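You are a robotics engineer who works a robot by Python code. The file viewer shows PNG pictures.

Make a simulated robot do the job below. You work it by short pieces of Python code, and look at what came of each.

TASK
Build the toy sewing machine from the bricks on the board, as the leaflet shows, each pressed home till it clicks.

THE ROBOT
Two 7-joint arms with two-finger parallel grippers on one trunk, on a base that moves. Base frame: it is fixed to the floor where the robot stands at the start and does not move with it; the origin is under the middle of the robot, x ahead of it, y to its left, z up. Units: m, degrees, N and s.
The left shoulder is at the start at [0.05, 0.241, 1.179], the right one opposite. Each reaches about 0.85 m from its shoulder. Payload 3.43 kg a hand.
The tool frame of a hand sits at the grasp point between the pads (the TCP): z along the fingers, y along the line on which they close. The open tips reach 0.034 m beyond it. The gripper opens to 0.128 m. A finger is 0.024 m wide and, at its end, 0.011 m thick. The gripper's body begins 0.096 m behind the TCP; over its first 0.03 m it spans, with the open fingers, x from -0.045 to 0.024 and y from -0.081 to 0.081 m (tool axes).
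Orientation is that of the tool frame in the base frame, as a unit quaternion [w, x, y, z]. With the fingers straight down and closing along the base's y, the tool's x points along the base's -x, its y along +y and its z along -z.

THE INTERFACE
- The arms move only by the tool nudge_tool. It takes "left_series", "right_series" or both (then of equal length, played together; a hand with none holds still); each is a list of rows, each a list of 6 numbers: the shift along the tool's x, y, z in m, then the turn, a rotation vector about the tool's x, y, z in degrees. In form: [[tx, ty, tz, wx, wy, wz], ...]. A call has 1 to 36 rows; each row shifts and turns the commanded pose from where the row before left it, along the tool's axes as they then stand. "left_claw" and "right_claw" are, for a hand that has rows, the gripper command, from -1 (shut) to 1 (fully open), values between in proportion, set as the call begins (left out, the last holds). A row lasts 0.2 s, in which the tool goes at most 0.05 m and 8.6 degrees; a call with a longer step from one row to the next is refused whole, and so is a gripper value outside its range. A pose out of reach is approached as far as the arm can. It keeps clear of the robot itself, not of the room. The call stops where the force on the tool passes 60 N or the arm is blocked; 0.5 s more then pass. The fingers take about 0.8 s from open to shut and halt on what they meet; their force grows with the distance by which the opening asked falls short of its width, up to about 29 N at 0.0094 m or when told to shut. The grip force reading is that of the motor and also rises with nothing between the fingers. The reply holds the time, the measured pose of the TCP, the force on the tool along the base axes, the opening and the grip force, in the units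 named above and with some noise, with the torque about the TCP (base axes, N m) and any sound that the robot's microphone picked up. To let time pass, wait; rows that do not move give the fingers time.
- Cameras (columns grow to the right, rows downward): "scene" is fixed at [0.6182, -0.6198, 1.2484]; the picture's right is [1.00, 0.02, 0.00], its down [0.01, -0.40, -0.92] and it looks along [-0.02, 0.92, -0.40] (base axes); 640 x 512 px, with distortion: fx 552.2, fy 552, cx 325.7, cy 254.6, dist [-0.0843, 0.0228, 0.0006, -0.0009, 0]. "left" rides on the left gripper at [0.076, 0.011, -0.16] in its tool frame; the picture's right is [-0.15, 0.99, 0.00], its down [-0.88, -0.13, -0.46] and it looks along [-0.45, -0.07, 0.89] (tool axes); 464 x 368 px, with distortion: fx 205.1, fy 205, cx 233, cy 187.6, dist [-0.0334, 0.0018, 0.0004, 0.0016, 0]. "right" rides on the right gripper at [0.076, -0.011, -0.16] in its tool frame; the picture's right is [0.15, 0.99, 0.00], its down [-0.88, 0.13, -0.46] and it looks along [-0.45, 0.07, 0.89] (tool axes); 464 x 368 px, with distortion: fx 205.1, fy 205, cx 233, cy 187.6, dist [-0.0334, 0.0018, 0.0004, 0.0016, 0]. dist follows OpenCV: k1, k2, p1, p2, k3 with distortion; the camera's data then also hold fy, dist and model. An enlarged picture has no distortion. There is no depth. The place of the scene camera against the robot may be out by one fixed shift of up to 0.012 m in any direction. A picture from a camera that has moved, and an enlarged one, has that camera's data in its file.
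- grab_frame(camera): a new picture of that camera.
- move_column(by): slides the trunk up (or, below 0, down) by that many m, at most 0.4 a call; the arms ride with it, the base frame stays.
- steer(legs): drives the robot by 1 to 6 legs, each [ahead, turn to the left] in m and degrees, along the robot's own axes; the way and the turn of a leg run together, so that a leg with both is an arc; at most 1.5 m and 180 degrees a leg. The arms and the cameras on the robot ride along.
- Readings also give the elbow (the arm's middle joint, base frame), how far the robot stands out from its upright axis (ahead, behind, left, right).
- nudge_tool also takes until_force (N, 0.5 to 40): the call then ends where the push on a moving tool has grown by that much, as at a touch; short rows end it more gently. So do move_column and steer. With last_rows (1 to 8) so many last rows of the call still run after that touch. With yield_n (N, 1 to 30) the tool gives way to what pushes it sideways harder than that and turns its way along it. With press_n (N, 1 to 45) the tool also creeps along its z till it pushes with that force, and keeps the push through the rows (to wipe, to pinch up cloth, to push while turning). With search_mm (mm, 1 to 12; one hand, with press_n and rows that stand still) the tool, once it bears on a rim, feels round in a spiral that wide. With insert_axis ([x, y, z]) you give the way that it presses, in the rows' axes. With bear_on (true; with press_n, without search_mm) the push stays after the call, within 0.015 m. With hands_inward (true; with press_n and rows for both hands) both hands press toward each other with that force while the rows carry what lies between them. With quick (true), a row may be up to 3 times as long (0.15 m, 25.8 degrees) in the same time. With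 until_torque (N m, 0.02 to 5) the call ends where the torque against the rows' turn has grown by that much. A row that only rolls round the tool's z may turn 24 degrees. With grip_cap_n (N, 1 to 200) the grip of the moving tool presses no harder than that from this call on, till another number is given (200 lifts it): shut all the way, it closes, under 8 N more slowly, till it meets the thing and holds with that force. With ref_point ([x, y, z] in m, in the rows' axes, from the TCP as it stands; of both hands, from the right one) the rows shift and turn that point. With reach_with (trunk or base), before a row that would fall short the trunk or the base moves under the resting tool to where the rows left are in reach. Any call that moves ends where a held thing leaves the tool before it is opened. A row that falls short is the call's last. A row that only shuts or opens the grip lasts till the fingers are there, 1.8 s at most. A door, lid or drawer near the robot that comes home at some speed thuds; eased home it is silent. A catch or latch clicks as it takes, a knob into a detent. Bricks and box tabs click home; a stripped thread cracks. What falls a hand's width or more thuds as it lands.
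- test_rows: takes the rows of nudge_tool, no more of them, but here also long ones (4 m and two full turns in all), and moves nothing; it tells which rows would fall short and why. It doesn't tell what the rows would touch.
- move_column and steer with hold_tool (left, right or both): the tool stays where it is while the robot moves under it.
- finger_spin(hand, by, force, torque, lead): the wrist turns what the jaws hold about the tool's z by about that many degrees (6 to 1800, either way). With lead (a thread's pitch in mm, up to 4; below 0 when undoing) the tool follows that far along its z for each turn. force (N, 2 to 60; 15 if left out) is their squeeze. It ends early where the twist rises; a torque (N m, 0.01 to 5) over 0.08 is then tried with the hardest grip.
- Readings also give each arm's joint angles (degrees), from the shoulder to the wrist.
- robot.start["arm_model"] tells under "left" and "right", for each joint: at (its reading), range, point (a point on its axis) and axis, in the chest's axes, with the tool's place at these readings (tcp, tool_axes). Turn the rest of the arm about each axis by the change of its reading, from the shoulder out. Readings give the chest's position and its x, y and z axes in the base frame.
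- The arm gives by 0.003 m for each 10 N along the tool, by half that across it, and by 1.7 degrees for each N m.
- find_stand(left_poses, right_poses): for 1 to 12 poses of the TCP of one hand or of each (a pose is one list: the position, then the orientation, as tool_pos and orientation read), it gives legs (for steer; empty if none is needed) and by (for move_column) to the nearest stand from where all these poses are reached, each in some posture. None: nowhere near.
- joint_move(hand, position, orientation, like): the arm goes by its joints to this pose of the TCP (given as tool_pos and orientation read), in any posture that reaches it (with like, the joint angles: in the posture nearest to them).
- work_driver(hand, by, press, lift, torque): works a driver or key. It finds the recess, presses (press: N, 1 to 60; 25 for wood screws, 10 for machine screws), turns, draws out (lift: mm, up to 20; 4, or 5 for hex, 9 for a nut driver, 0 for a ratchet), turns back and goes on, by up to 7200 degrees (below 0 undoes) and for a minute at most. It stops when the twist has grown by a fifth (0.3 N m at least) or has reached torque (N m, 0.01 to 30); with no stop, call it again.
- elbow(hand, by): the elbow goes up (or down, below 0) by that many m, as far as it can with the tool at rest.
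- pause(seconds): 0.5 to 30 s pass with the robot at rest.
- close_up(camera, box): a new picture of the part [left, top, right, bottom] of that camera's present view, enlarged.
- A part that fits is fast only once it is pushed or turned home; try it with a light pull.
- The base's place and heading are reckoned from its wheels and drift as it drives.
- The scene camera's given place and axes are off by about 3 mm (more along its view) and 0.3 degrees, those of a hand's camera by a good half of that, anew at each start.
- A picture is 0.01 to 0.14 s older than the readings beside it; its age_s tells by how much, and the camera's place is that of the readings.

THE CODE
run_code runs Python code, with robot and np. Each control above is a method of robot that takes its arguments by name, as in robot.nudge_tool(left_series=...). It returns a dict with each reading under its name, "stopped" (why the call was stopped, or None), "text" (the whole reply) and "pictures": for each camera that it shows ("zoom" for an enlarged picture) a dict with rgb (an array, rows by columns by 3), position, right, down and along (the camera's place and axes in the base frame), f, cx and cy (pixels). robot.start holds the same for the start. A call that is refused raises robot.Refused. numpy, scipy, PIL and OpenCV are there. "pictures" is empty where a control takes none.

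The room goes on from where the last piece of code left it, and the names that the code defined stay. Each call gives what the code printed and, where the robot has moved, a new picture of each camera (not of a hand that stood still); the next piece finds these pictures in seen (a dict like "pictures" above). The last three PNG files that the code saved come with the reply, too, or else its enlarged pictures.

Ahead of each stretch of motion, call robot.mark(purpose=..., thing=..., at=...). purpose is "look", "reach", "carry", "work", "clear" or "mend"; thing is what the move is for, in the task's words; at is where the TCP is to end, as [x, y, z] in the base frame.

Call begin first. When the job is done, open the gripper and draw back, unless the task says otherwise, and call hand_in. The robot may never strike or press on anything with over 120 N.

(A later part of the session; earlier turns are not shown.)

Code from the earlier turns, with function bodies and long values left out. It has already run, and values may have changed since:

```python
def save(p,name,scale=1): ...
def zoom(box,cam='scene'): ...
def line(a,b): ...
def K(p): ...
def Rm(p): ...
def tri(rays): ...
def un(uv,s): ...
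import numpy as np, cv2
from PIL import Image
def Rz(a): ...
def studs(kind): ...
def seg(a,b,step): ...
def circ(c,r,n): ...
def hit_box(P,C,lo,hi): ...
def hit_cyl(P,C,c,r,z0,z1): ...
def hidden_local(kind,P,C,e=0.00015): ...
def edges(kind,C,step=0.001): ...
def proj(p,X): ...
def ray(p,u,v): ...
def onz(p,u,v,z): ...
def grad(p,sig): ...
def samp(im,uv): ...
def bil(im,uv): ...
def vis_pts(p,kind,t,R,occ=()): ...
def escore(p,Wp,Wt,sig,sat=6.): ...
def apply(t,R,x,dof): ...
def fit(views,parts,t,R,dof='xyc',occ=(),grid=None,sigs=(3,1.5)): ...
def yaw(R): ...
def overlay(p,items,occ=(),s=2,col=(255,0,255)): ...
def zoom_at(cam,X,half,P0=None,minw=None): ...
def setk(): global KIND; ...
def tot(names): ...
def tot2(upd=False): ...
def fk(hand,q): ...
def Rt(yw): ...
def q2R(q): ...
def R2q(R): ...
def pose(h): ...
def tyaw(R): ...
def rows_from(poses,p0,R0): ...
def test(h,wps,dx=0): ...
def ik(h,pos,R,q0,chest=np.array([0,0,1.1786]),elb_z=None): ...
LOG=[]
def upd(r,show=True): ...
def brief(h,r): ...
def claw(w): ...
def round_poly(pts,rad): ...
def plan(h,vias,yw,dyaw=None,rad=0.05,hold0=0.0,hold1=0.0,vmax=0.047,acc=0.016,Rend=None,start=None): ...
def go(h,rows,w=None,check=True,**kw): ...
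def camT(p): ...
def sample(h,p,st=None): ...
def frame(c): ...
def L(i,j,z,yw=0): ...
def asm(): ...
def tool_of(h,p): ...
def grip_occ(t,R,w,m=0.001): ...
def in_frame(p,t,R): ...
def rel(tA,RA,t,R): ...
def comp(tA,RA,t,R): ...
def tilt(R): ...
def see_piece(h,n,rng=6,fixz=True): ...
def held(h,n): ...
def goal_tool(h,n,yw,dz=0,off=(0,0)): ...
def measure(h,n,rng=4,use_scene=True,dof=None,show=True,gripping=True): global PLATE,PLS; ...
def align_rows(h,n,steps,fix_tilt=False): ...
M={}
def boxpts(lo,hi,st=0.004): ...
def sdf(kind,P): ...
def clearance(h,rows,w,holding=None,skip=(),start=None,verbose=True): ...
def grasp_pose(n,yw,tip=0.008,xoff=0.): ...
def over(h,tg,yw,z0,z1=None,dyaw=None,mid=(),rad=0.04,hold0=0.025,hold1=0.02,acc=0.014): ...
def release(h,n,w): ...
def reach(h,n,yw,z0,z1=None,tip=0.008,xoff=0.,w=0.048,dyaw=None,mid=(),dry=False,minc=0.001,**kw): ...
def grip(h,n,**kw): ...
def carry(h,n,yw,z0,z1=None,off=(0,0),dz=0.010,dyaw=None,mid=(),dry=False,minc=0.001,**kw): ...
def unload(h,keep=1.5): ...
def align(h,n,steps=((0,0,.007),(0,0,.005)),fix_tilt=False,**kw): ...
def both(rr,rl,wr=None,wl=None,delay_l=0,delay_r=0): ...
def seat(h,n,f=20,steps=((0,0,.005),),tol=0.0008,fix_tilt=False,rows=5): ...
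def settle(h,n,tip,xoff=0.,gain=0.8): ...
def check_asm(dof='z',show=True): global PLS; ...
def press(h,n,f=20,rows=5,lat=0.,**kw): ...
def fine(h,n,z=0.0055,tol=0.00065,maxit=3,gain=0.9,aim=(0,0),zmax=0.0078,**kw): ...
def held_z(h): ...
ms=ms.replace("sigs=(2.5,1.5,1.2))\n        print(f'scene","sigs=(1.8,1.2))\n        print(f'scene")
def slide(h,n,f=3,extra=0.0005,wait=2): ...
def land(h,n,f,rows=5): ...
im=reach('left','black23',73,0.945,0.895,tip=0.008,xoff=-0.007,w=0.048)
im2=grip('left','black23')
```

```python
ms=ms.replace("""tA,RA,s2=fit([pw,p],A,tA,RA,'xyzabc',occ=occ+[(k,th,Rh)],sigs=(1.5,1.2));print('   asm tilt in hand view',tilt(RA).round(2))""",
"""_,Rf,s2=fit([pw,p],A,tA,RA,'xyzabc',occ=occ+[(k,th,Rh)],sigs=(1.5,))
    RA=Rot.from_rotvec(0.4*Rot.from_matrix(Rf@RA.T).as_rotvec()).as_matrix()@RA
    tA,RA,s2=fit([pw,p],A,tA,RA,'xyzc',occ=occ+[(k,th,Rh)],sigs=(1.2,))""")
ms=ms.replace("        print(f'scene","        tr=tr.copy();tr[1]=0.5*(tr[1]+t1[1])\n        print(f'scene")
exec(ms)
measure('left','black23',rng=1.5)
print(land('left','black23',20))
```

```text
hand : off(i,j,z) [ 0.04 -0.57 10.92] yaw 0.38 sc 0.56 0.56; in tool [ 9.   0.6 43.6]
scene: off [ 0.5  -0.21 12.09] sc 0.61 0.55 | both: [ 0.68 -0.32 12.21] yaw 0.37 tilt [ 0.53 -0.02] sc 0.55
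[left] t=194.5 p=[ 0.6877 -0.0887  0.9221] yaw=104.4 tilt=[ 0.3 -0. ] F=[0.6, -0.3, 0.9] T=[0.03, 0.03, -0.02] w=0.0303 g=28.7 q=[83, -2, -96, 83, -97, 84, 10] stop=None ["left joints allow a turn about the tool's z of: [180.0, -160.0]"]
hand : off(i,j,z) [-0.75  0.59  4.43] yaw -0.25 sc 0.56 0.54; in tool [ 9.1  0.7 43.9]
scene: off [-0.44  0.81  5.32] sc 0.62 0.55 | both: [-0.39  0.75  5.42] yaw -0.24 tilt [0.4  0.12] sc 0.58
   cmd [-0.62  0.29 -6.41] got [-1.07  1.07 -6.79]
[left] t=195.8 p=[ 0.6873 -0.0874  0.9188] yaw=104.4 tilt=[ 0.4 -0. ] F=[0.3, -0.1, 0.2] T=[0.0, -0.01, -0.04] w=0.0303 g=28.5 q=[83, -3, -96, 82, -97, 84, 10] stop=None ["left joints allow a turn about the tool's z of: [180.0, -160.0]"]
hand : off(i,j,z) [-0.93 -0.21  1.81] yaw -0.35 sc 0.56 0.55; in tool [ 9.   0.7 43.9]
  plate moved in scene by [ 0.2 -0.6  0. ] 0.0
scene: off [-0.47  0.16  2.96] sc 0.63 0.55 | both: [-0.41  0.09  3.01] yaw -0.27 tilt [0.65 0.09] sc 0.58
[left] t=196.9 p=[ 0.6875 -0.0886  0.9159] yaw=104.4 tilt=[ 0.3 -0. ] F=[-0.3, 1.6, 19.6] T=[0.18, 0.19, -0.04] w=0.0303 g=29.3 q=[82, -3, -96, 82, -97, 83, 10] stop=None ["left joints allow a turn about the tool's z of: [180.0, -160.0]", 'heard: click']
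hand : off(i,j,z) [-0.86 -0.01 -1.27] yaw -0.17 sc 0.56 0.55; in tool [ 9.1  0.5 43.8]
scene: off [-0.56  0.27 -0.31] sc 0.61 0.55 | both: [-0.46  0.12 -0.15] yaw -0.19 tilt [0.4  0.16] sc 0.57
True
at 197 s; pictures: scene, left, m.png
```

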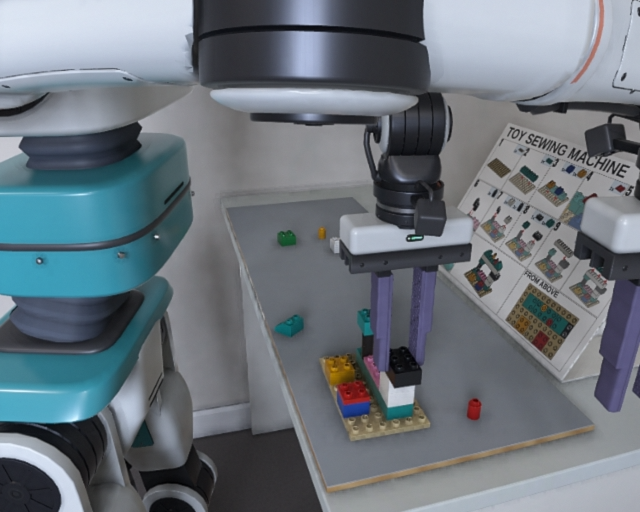

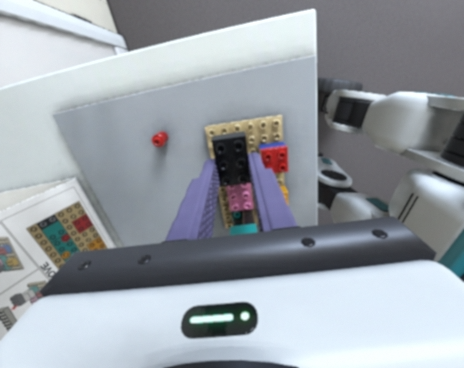

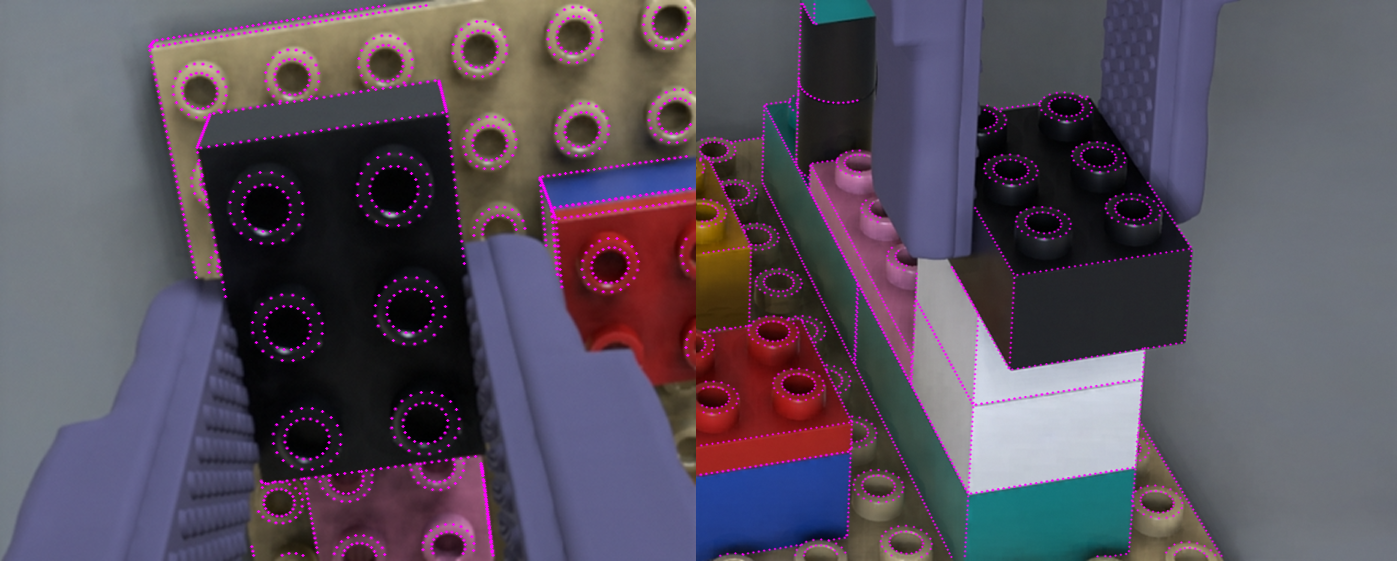

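```python
BIAS=np.array([-0.0004,0.0001,-0.0001])
ms=ms.replace("    PLATE=Plate_new","    tr=tr-BIAS;ttl=(ttl[0]-BIAS,ttl[1])\n    PLATE=Plate_new");exec(ms)
unload('left');release('left','black23',0.048)
im=reach('left','white28',197,0.96,0.90,tip=0.007,w=0.046,mid=[[0.675,0.12,0.955]])
check_asm()
im2=grip('left','white28')
Image.fromarray(np.hstack([im,im2])).save('a.png')
carry('left','white28',104,0.91,0.975,dz=0.013,mid=[[0.66,0.18,0.975]],dry=True)
```

```text
[left] t=197.5 p=[ 0.6879 -0.0885  0.9159] yaw=104.4 tilt=[ 0.3 -0.2] F=[0.1, -0.8, 2.4] T=[0.03, 0.03, 0.01] w=0.0303 g=29.0 q=[82, -3, -96, 82, -97, 83, 10] stop=None ["left joints allow a turn about the tool's z of: [180.0, -160.0]"]
[left] t=198.3 p=[ 0.6871 -0.0886  0.9145] yaw=104.4 tilt=[ 0.3 -0.2] F=[0.3, -0.4, -0.1] T=[-0.01, 0.01, -0.01] w=0.0485 g=0.1 q=[82, -3, -96, 82, -97, 83, 10] stop=None ["left joints allow a turn about the tool's z of: [180.0, -160.0]"]
reach white28 [0.6688 0.4306 0.8497] 196.8 17 rows
  clear: [('fing-black23', np.float64(6.9), '1/17'), ('fing-white28', np.float64(7.2), '16/17'), ('fing-whiteB', np.float64(11.3), '1/17')]
[left] t=202.1 p=[0.6665 0.43   0.8512] yaw=-163.4 tilt=[-0.4  0.2] F=[-0.1, 0.7, -0.3] T=[0.02, 0.01, -0.04] w=0.0457 g=0.0 q=[71, 78, -96, 104, -100, 68, 44] stop=None ["left joints allow a turn about the tool's z of: [210.0, -120.0]"]
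see white28: moved [ 0.7 -0.6  0. ] dyaw -0.0 zfree 0.8088 sc 0.64
base [-1.2 -1.6  0. ] -75.51 0.51
  teal24a [ 0.   -0.1   0.27] 0.47
  teal24b [0.   0.15 0.02] 0.62
  blue [0.   0.05 0.01] 0.68
  yellow [ 0.   -0.02 -0.  ] 0.57
  redp [ 0.   -0.   -0.03] 0.59
  whiteA [0.   0.05 0.31] 0.56
  pink [ 0.    0.18 -0.05] 0.51
  blk2 [0.   0.35 0.32] 0.54
  blk1 [ 0.   -0.14  0.43] 0.47
  blk4 [ 0.    0.15 -0.57] 0.41
  blk3 [0.   0.23 0.17] 0.53
  whiteB [0.   0.01 0.36] 0.53
  teal22 [ 0.   -0.08  0.19] 0.61
  black23 [ 0.   -0.02  0.18] 0.62
[left] t=203.0 p=[0.6665 0.4299 0.8512] yaw=-163.1 tilt=[-0.1  0.2] F=[-0.3, -0.9, 0.2] T=[0.01, 0.0, -0.04] w=0.0304 g=29.1 q=[71, 78, -96, 104, -100, 68, 44] stop=None ["left joints allow a turn about the tool's z of: [210.0, -120.0]"]
held white28: in tool [ 2.6  0.7 42.5] yaw 179.8 sc 0.62
carry white28 [ 0.6756 -0.0416  0.9484] 104.6 17 rows
  clear: [('held-teal22', np.float64(8.4), '17/17'), ('held-black23', np.float64(8.5), '17/17')]
every row is in reach
at 203 s; pictures: scene, left, c.png, a.png
```

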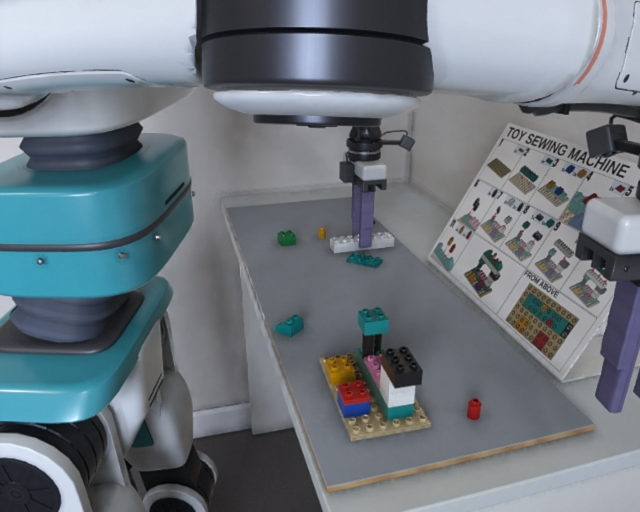

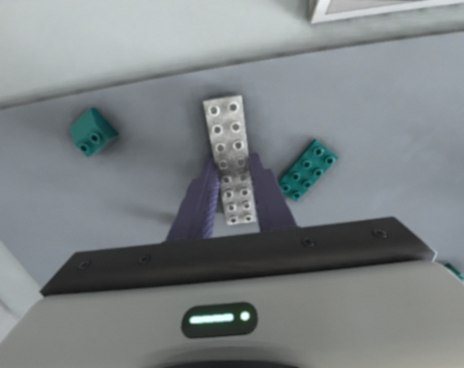

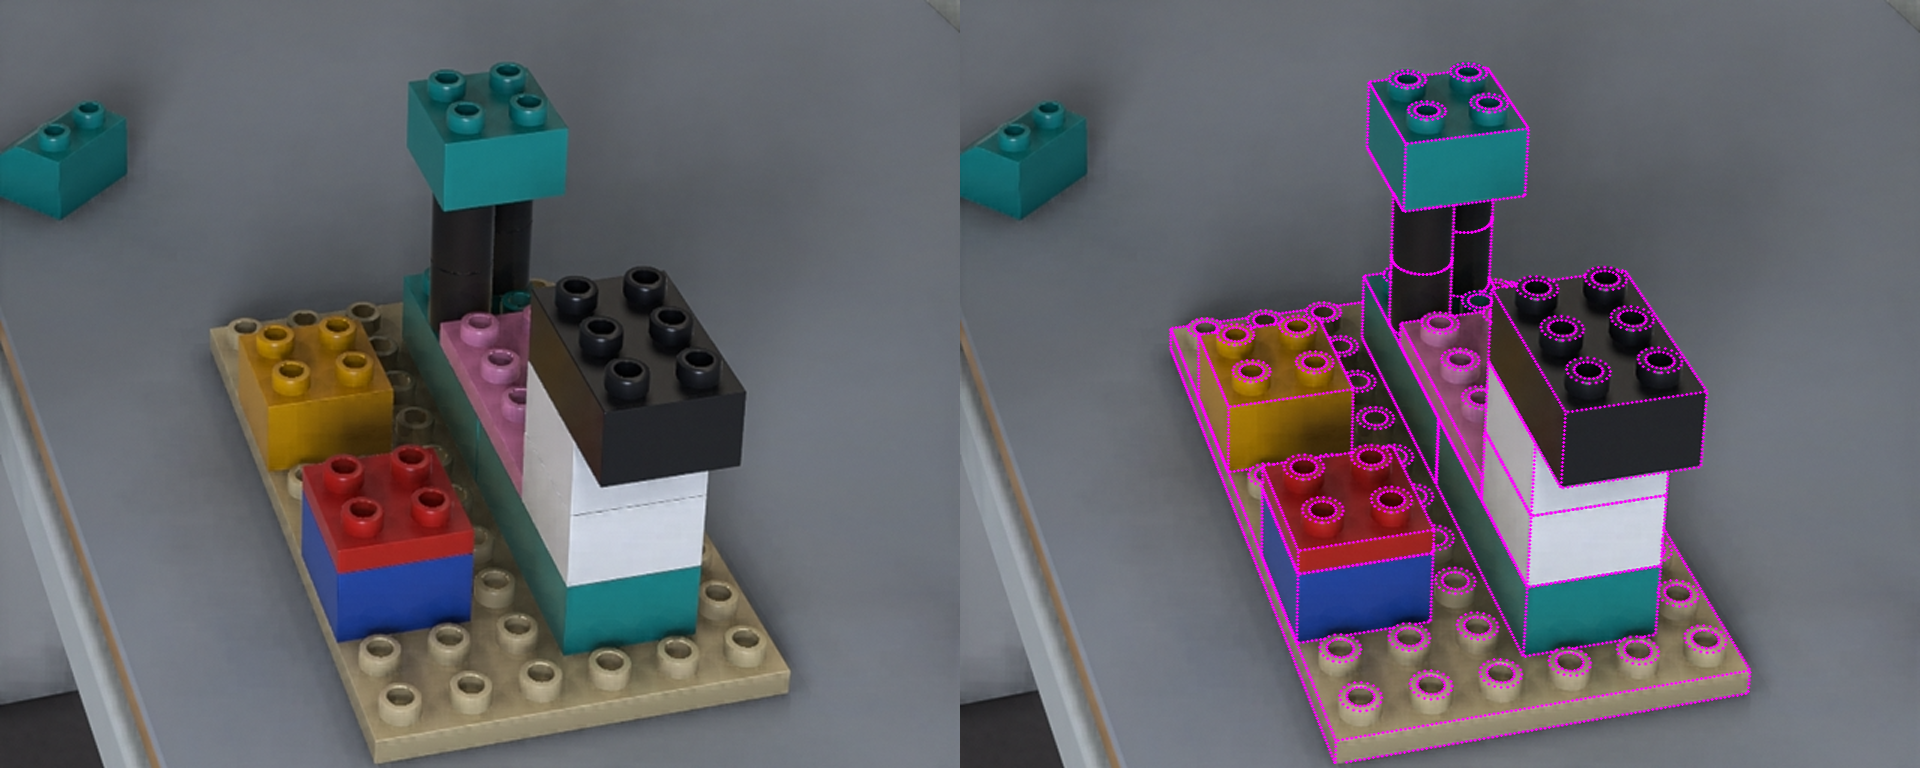

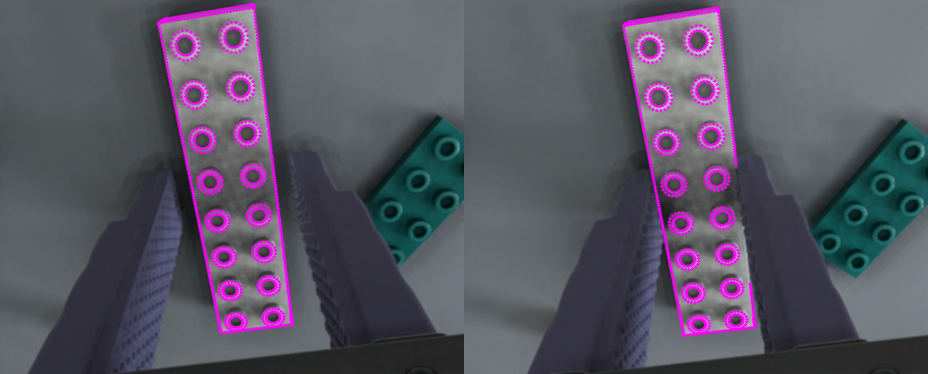

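```python
ms=ms.replace("(tr*[1,1,1]),0.05,S0)","(tr+[0,0,.006]),0.062 if k=='2x8' else 0.05,S0)").replace("[0,0,.5*tr[2]],0.075,S0)","[0,0,.4*tr[2]],0.085,S0)");exec(ms)
carry('left','white28',104,0.91,0.978,dz=0.013,mid=[[0.66,0.18,0.978]])
```

```text
carry white28 [ 0.6756 -0.0416  0.9484] 104.6 17 rows
  clear: [('held-teal22', np.float64(8.4), '17/17'), ('held-black23', np.float64(8.5), '17/17')]
[left] t=206.8 p=[ 0.6753 -0.0409  0.9494] yaw=104.8 tilt=[ 0.2 -0.1] F=[-1.0, 0.1, 0.3] T=[-0.01, 0.0, -0.06] w=0.0304 g=29.3 q=[85, 7, -93, 95, -96, 87, 13] stop=None ["left joints allow a turn about the tool's z of: [180.0, -160.0]"]
hand : off(i,j,z) [-0.37  0.07 14.57] yaw 0.12 sc 0.60 0.53; in tool [ 3.3  0.8 41.8]
scene: off [-0.2  -0.13 15.14] sc 0.56 0.54 | both: [-0.26 -0.06 14.9 ] yaw 0.14 tilt [-0.04 -0.37] sc 0.59
at 207 s; pictures: scene, left, m.png
```

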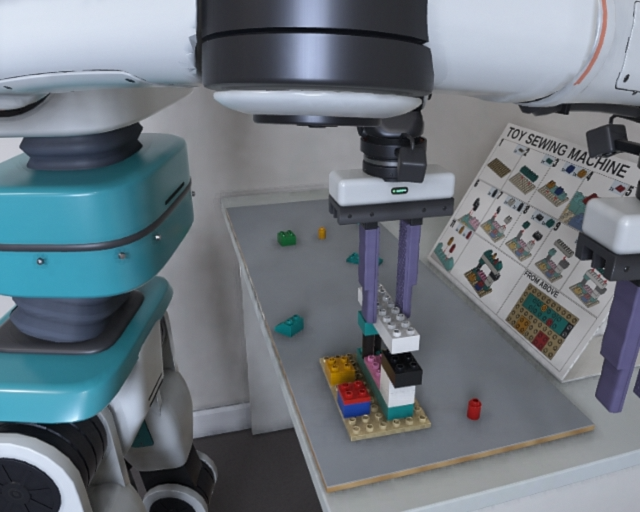

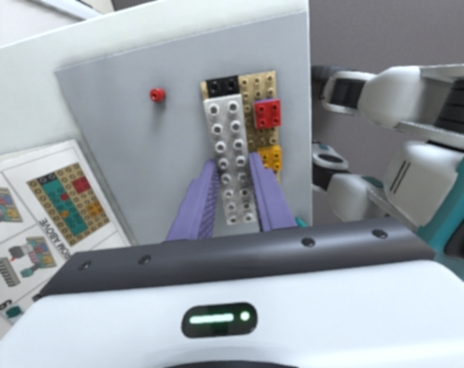

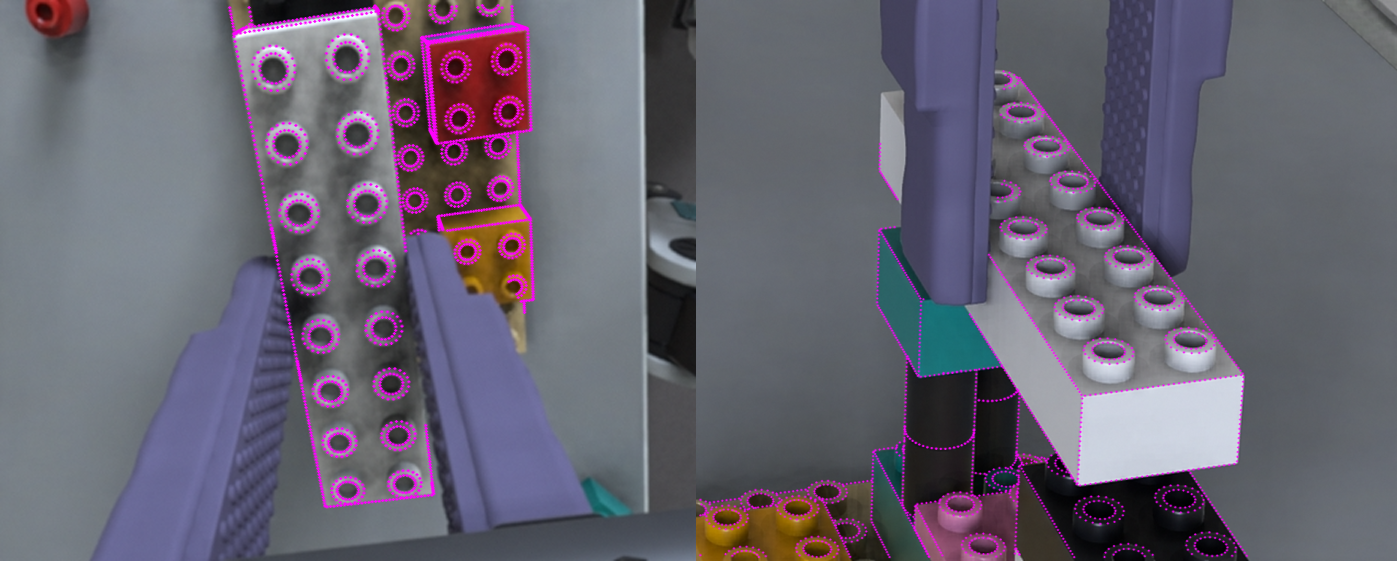

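```python
print(land('left','white28',30))
```

```text
[left] t=207.4 p=[ 0.6745 -0.0397  0.9406] yaw=104.3 tilt=[ 0.3 -0.1] F=[-0.7, -1.1, -0.7] T=[0.02, -0.03, -0.02] w=0.0304 g=29.7 q=[84, 7, -94, 95, -96, 86, 13] stop=None ["left joints allow a turn about the tool's z of: [180.0, -160.0]"]
hand : off(i,j,z) [-0.29  0.12  7.24] yaw -0.42 sc 0.59 0.54; in tool [ 3.5  0.7 41.4]
scene: off [-0.63 -0.14  6.29] sc 0.58 0.55 | both: [-0.61 -0.1   6.46] yaw -0.38 tilt [-0.13 -0.3 ] sc 0.57
   cmd [-0.13  0.14 -9.2 ] got [-0.35 -0.05 -8.44]
[left] t=208.1 p=[ 0.6756 -0.0399  0.9395] yaw=105.0 tilt=[ 0.3 -0.2] F=[0.1, 0.4, -0.2] T=[0.04, 0.0, -0.03] w=0.0304 g=28.5 q=[84, 7, -94, 95, -96, 86, 13] stop=None ["left joints allow a turn about the tool's z of: [180.0, -160.0]"]
hand : off(i,j,z) [0.91 0.64 6.48] yaw 0.12 sc 0.59 0.54; in tool [ 3.4  0.7 41.5]
scene: off [0.74 0.36 6.05] sc 0.58 0.55 | both: [0.74 0.42 5.98] yaw 0.13 tilt [-0.13 -0.32] sc 0.58
   cmd [0.19 0.18 0.  ] got [ 1.34  0.53 -0.48]
[left] t=209.3 p=[ 0.6745 -0.041   0.9388] yaw=105.0 tilt=[ 0.3 -0. ] F=[0.2, -0.3, 2.4] T=[0.05, -0.01, -0.04] w=0.0304 g=29.1 q=[84, 7, -94, 95, -97, 86, 13] stop=None ["left joints allow a turn about the tool's z of: [180.0, -160.0]"]
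hand : off(i,j,z) [ 0.43 -0.05  4.47] yaw 0.04 sc 0.59 0.54; in tool [ 3.4  0.7 41.5]
  plate moved in scene by [-0.1  1.1  0. ] 0.05
scene: off [ 0.09 -0.13  3.59] sc 0.58 0.55 | both: [ 0.21 -0.19  3.74] yaw 0.03 tilt [-0.29 -0.2 ] sc 0.58
STILL ON STUDS
False
at 209 s; pictures: scene, left, m.png
```

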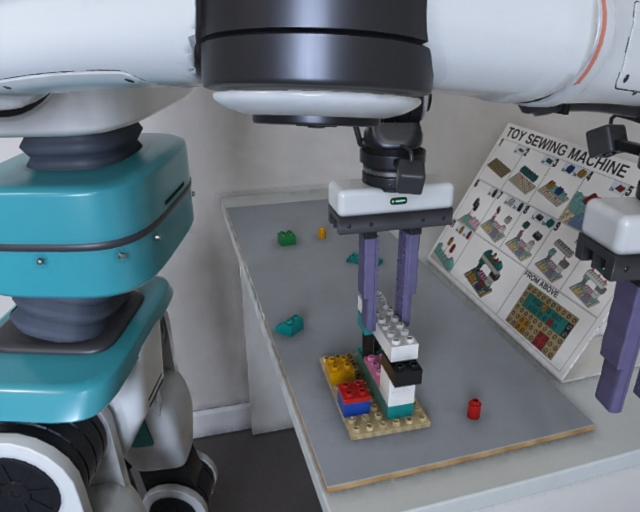

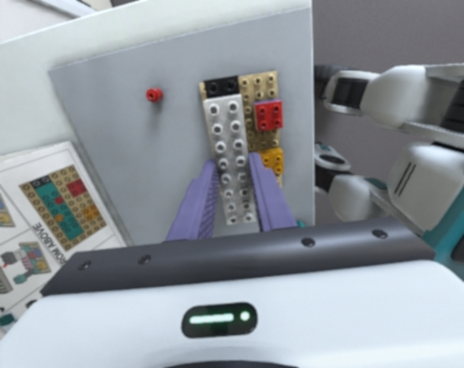

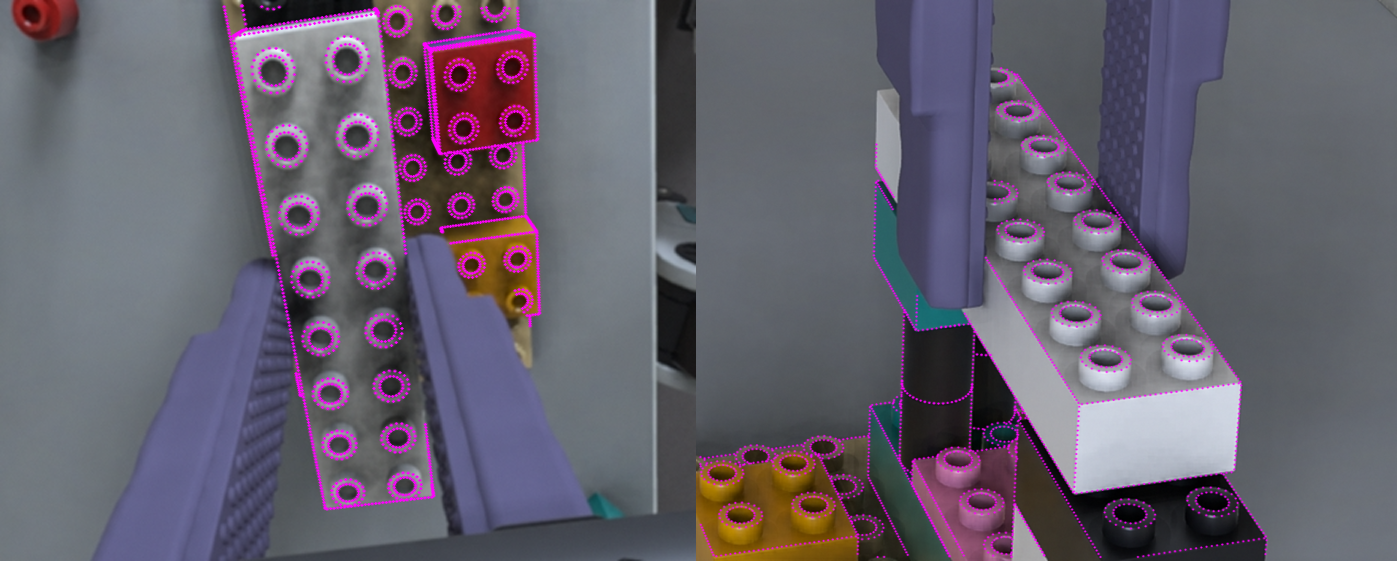

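```python
print(press('left','white28',30,rows=5));print([l for l in LOG[-1].split('\n') if 'heard' in l])
```

```text
[left] t=210.5 p=[ 0.6756 -0.0397  0.934 ] yaw=104.7 tilt=[ 0.3 -0.2] F=[-3.3, 3.5, 28.4] T=[0.09, 0.11, -0.01] w=0.0304 g=29.3 q=[83, 7, -94, 95, -97, 85, 13] stop=None ["left joints allow a turn about the tool's z of: [180.0, -160.0]", 'heard: click']
hand : off(i,j,z) [ 0.6  -0.09  0.96] yaw -0.06 sc 0.59 0.55; in tool [ 3.4  0.8 41.2]
scene: off [ 0.26 -0.06 -0.05] sc 0.56 0.55 | both: [ 0.16 -0.06  0.04] yaw 0.04 tilt [0.02 0.09] sc 0.58
True
['heard: click']
at 211 s; pictures: scene, left, m.png
```

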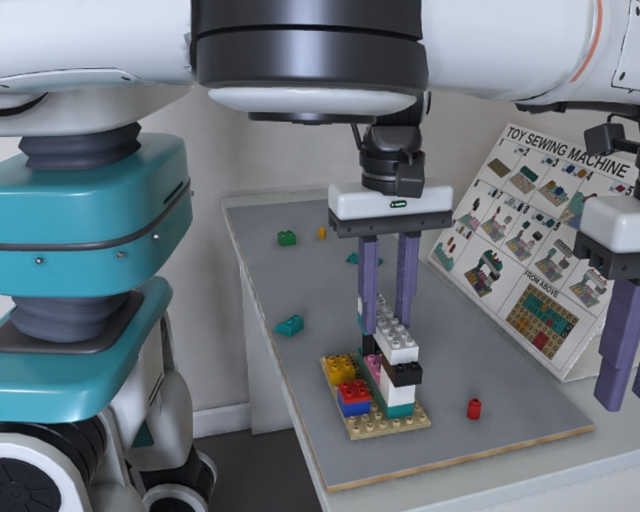

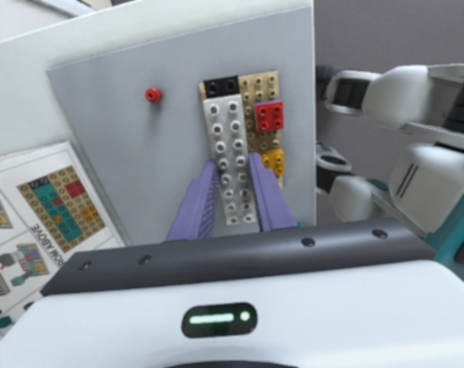

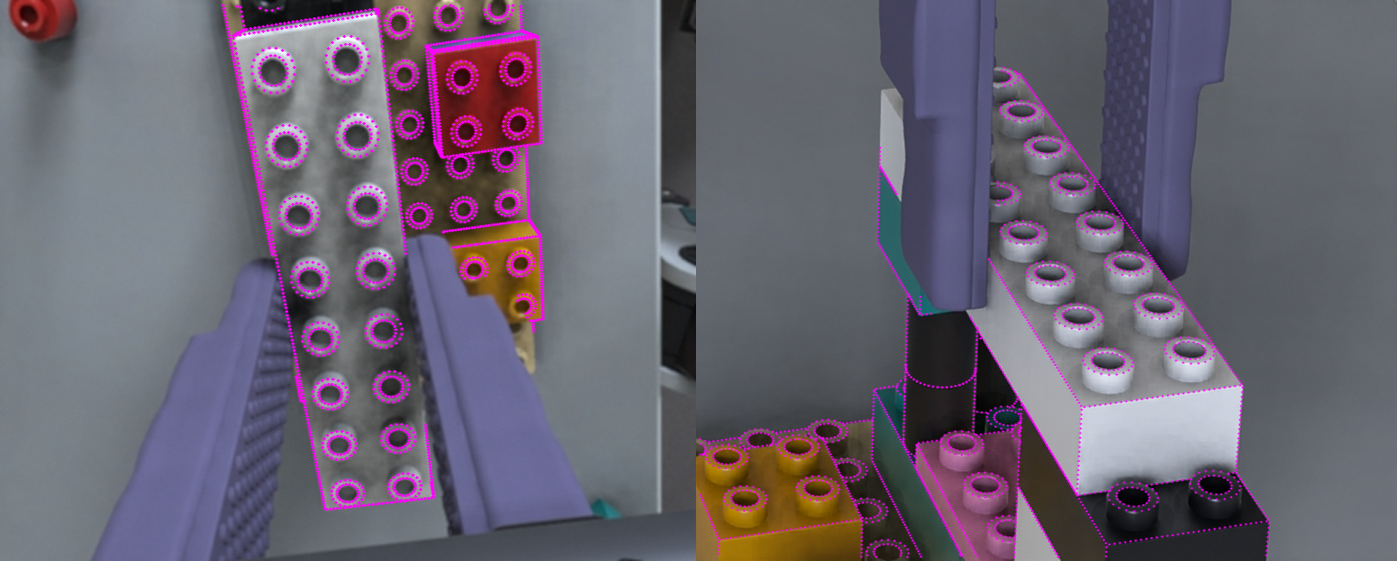

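```python
BIAS=np.array([-0.0001,0.0,0.0])
unload('left');unload('left');release('left','white28',0.046)
im=reach('left','tealp',154,0.975,0.89,tip=0.0022,w=0.046,mid=[[0.672,0.14,0.965]])
check_asm()
Image.fromarray(im).save('a.png')
print(pose('left')[0]-grasp_pose('tealp',154,0)[0])
```

```text
[left] t=210.9 p=[ 0.6761 -0.0389  0.9343] yaw=105.0 tilt=[ 0.4 -0.3] F=[0.3, 0.2, 4.1] T=[-0.05, -0.08, -0.03] w=0.0304 g=29.0 q=[84, 7, -94, 95, -97, 86, 13] stop=None ["left joints allow a turn about the tool's z of: [180.0, -160.0]"]
[left] t=211.4 p=[ 0.6748 -0.0391  0.9335] yaw=105.0 tilt=[ 0.4 -0.3] F=[-0.2, -0.3, -0.7] T=[-0.13, -0.06, 0.04] w=0.0304 g=29.5 q=[84, 7, -94, 95, -97, 85, 13] stop=None ["left joints allow a turn about the tool's z of: [180.0, -160.0]"]
[left] t=212.0 p=[ 0.6751 -0.039   0.9336] yaw=104.9 tilt=[-0.2 -0.3] F=[0.0, -1.0, -0.4] T=[-0.03, -0.02, 0.02] w=0.0456 g=0.0 q=[83, 7, -94, 95, -97, 86, 13] stop=None ["left joints allow a turn about the tool's z of: [180.0, -160.0]"]
reach tealp [0.6708 0.3558 0.8449] 154.1 14 rows
  clear: [('fing-white28', np.float64(7.0), '1/14'), ('fing-tealp', np.float64(7.2), '14/14')]
[left] t=215.2 p=[0.6713 0.3544 0.8456] yaw=154.0 tilt=[ 0.1 -0. ] F=[-0.1, -0.6, -0.3] T=[-0.01, 0.0, 0.01] w=0.0456 g=0.0 q=[72, 71, -97, 110, -105, 70, 16] stop=None ["left joints allow a turn about the tool's z of: [190.0, -150.0]"]
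see tealp: moved [ 1.1 -2.5  0. ] dyaw -0.3 zfree 0.8080 sc 0.58
base [-1.5  0.1  0. ] -75.32 0.52
  teal24a [ 0.   -0.07  0.28] 0.48
  teal24b [0.   0.16 0.03] 0.61
  blue [0.   0.08 0.04] 0.69
  yellow [ 0.   -0.    0.03] 0.57
  redp [0.   0.02 0.02] 0.58
  whiteA [0.   0.05 0.37] 0.55
  pink [0.   0.2  0.23] 0.51
  blk2 [0.   0.36 0.15] 0.54
  blk1 [0.   0.25 0.39] 0.39
  blk4 [ 0.   -0.46  1.33] 0.58
  blk3 [0.   0.22 0.15] 0.51
  whiteB [0.   0.03 0.41] 0.52
  teal22 [ 0.   -0.02  0.2 ] 0.66
  black23 [0.   0.06 0.18] 0.64
  white28 [0.   0.13 0.03] 0.6
[-0.00061506  0.00111653  0.0029    ]
at 215 s; pictures: scene, left, c.png, a.png
```

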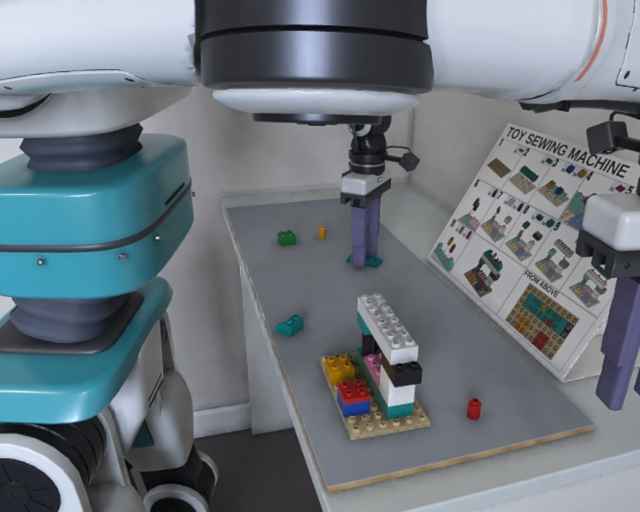

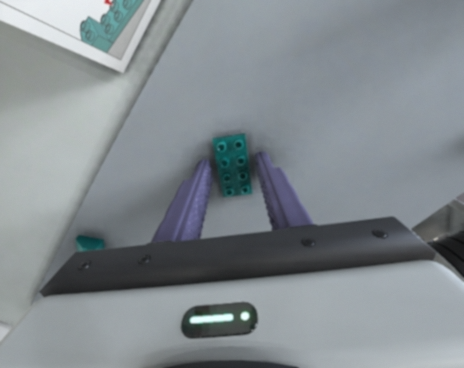

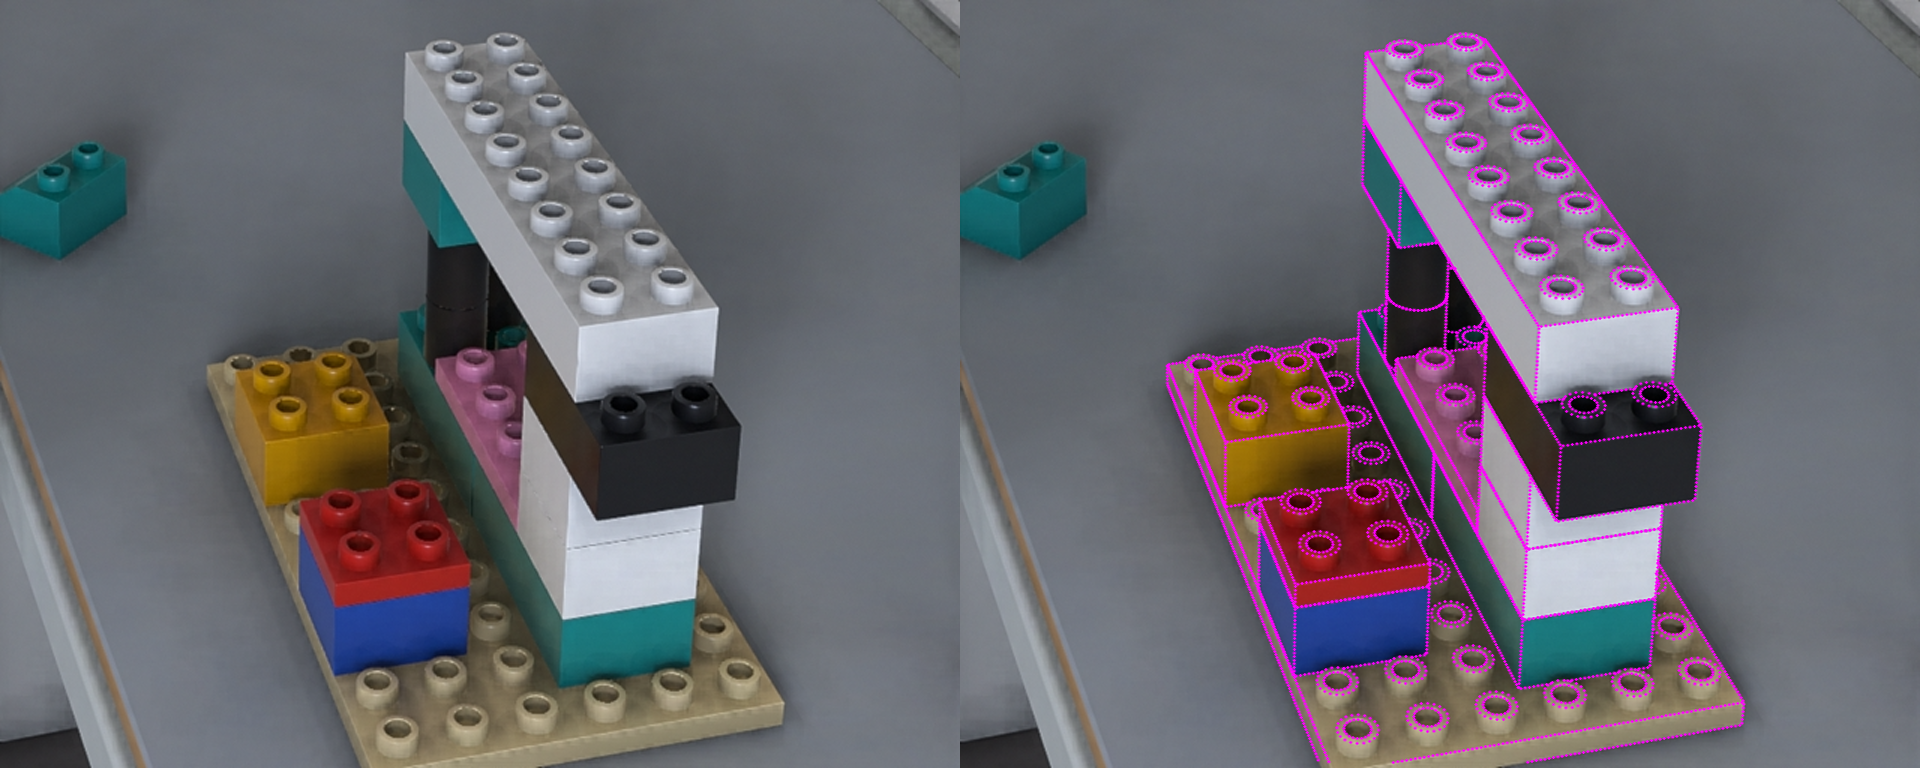

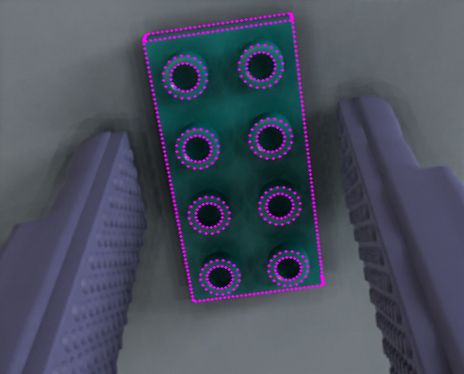

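```python
settle('left','tealp',0.0006,gain=0.3)
im2=grip('left','tealp');Image.fromarray(im2).save('a.png')
carry('left','tealp',104,0.90,0.985,dz=0.013,mid=[[0.668,0.14,0.985]])
```

```text
[left] t=215.6 p=[0.6711 0.355  0.8442] yaw=154.0 tilt=[0.2 0.1] F=[-0.4, -0.2, -0.9] T=[0.0, -0.01, 0.02] w=0.0456 g=0.0 q=[71, 71, -97, 110, -105, 69, 16] stop=None ["left joints allow a turn about the tool's z of: [190.0, -150.0]"]
[left] t=216.7 p=[0.6711 0.3549 0.8442] yaw=154.0 tilt=[0.1 0.1] F=[0.3, -0.3, -0.3] T=[0.0, -0.01, 0.02] w=0.0307 g=29.3 q=[71, 71, -97, 110, -105, 69, 16] stop=None ["left joints allow a turn about the tool's z of: [190.0, -150.0]"]
held tealp: in tool [ 0.7  0.6 35.2] yaw -0.0 sc 0.58
carry tealp [ 0.6763 -0.0421  0.9596] 104.6 14 rows
  clear: [('held-white28', np.float64(8.4), '14/14'), ('fing-white28', np.float64(10.0), '14/14')]
[left] t=219.8 p=[ 0.6769 -0.0426  0.9605] yaw=104.4 tilt=[-0.2  0.1] F=[-0.1, 0.0, -0.1] T=[0.01, 0.0, 0.04] w=0.0307 g=29.1 q=[86, 6, -92, 94, -94, 88, 12] stop=None ["left joints allow a turn about the tool's z of: [180.0, -160.0]"]
hand : off(i,j,z) [ 0.62  0.59 12.99] yaw -0.30 sc 0.60 0.55; in tool [ 0.6  0.5 35.6]
scene: off [ 0.99  0.49 14.01] sc 0.60 0.56 | both: [ 0.99  0.48 14.02] yaw -0.30 tilt [-0.65  0.22] sc 0.59
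at 220 s; pictures: scene, left, a.png, m.png
```

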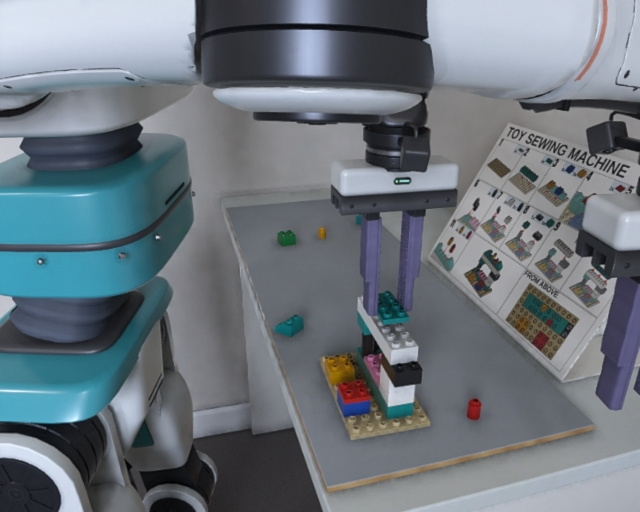

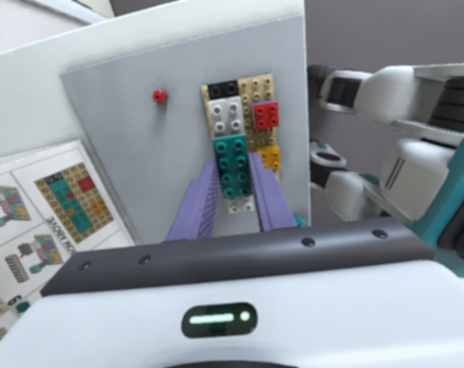

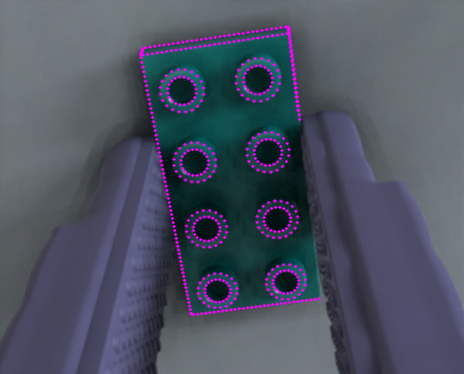

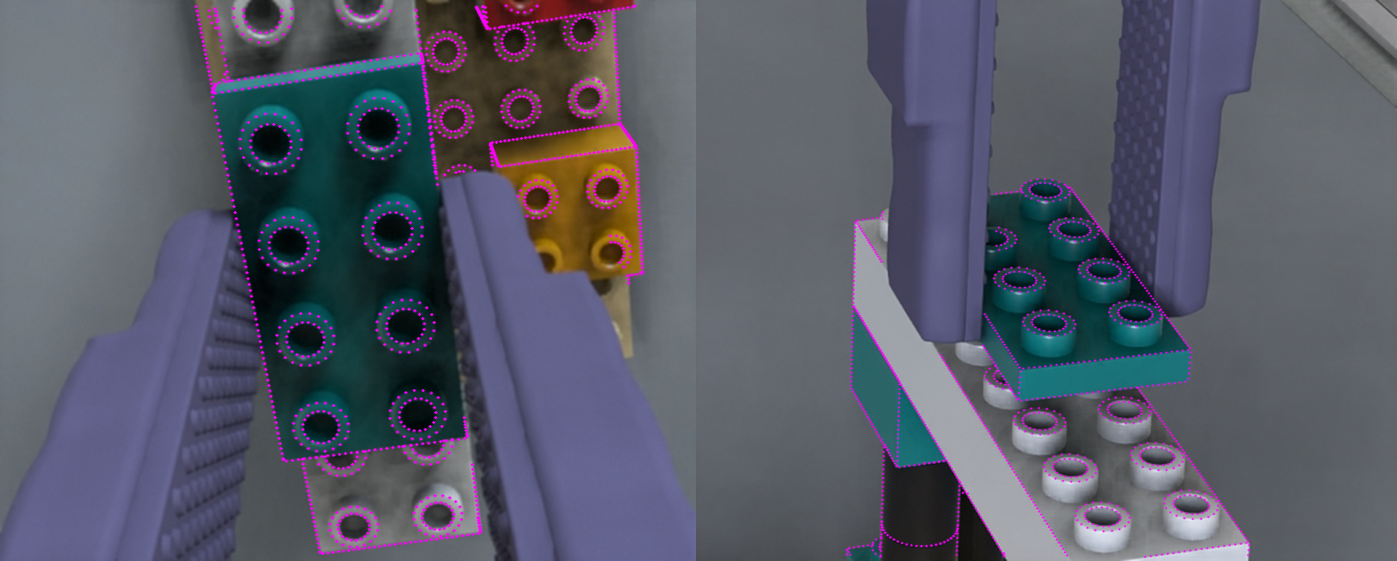

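```python
def land(h,n,f,rows=5):
    if not fine(h,n,z=0.0058,tol=0.0016,maxit=2,zmax=0.0085): print('NOT ALIGNED');return False
    if np.linalg.norm(M[h]['off'][:2])>0.0005:
        if slide(h,n,wait=1): print('click while sliding')
        if M[h]['off'][2]>0.0039 or np.linalg.norm(M[h]['off'][:2])>0.0007: print('STILL ON STUDS');return False
        return press(h,n,f,rows=5 if f>20 else 4)
    return press(h,n,f,rows=rows+1,lat=0.4)
print(land('left','tealp',28))
```

```text
[left] t=220.5 p=[ 0.6776 -0.041   0.951 ] yaw=105.0 tilt=[-0.2  0.1] F=[0.2, 0.1, 0.1] T=[-0.02, 0.02, 0.01] w=0.0307 g=28.9 q=[85, 7, -93, 94, -95, 87, 13] stop=None ["left joints allow a turn about the tool's z of: [180.0, -160.0]"]
hand : off(i,j,z) [-0.5   1.22  3.13] yaw 0.30 sc 0.59 0.56; in tool [ 0.6  0.6 35.7]
scene: off [-0.14  1.18  4.05] sc 0.59 0.57 | both: [-0.18  1.18  4.03] yaw 0.28 tilt [-0.63  0.24] sc 0.59
   cmd [-0.98 -0.43 -8.22] got [-1.17  0.7  -9.99]
[left] t=221.7 p=[ 0.6754 -0.0409  0.9497] yaw=105.0 tilt=[-0.1  0.2] F=[0.9, 0.4, 3.4] T=[0.03, -0.01, 0.01] w=0.0307 g=29.5 q=[85, 7, -93, 95, -95, 87, 13] stop=None ["left joints allow a turn about the tool's z of: [180.0, -160.0]"]
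hand : off(i,j,z) [-0.67  0.04  2.21] yaw 0.07 sc 0.59 0.55; in tool [ 0.6  0.6 35.7]
  plate moved in scene by [-0.3 -0.4  0. ] 0.19
scene: off [-0.13 -0.04  3.51] sc 0.59 0.57 | both: [-0.22 -0.03  3.42] yaw 0.04 tilt [-0.42  0.19] sc 0.59
[left] t=222.9 p=[ 0.674  -0.0414  0.9472] yaw=105.0 tilt=[0.2 0. ] F=[0.5, 3.8, 27.4] T=[0.18, 0.0, -0.03] w=0.0307 g=28.8 q=[84, 6, -93, 94, -96, 87, 13] stop=None ["left joints allow a turn about the tool's z of: [180.0, -160.0]", 'heard: click']
hand : off(i,j,z) [-0.82  0.05 -1.69] yaw 0.11 sc 0.58 0.55; in tool [ 0.5  0.5 36.1]
scene: off [-0.28  0.09 -0.25] sc 0.59 0.56 | both: [-0.26  0.05 -0.23] yaw 0.12 tilt [-0.19  0.06] sc 0.58
True
at 223 s; pictures: scene, left, m.png
```

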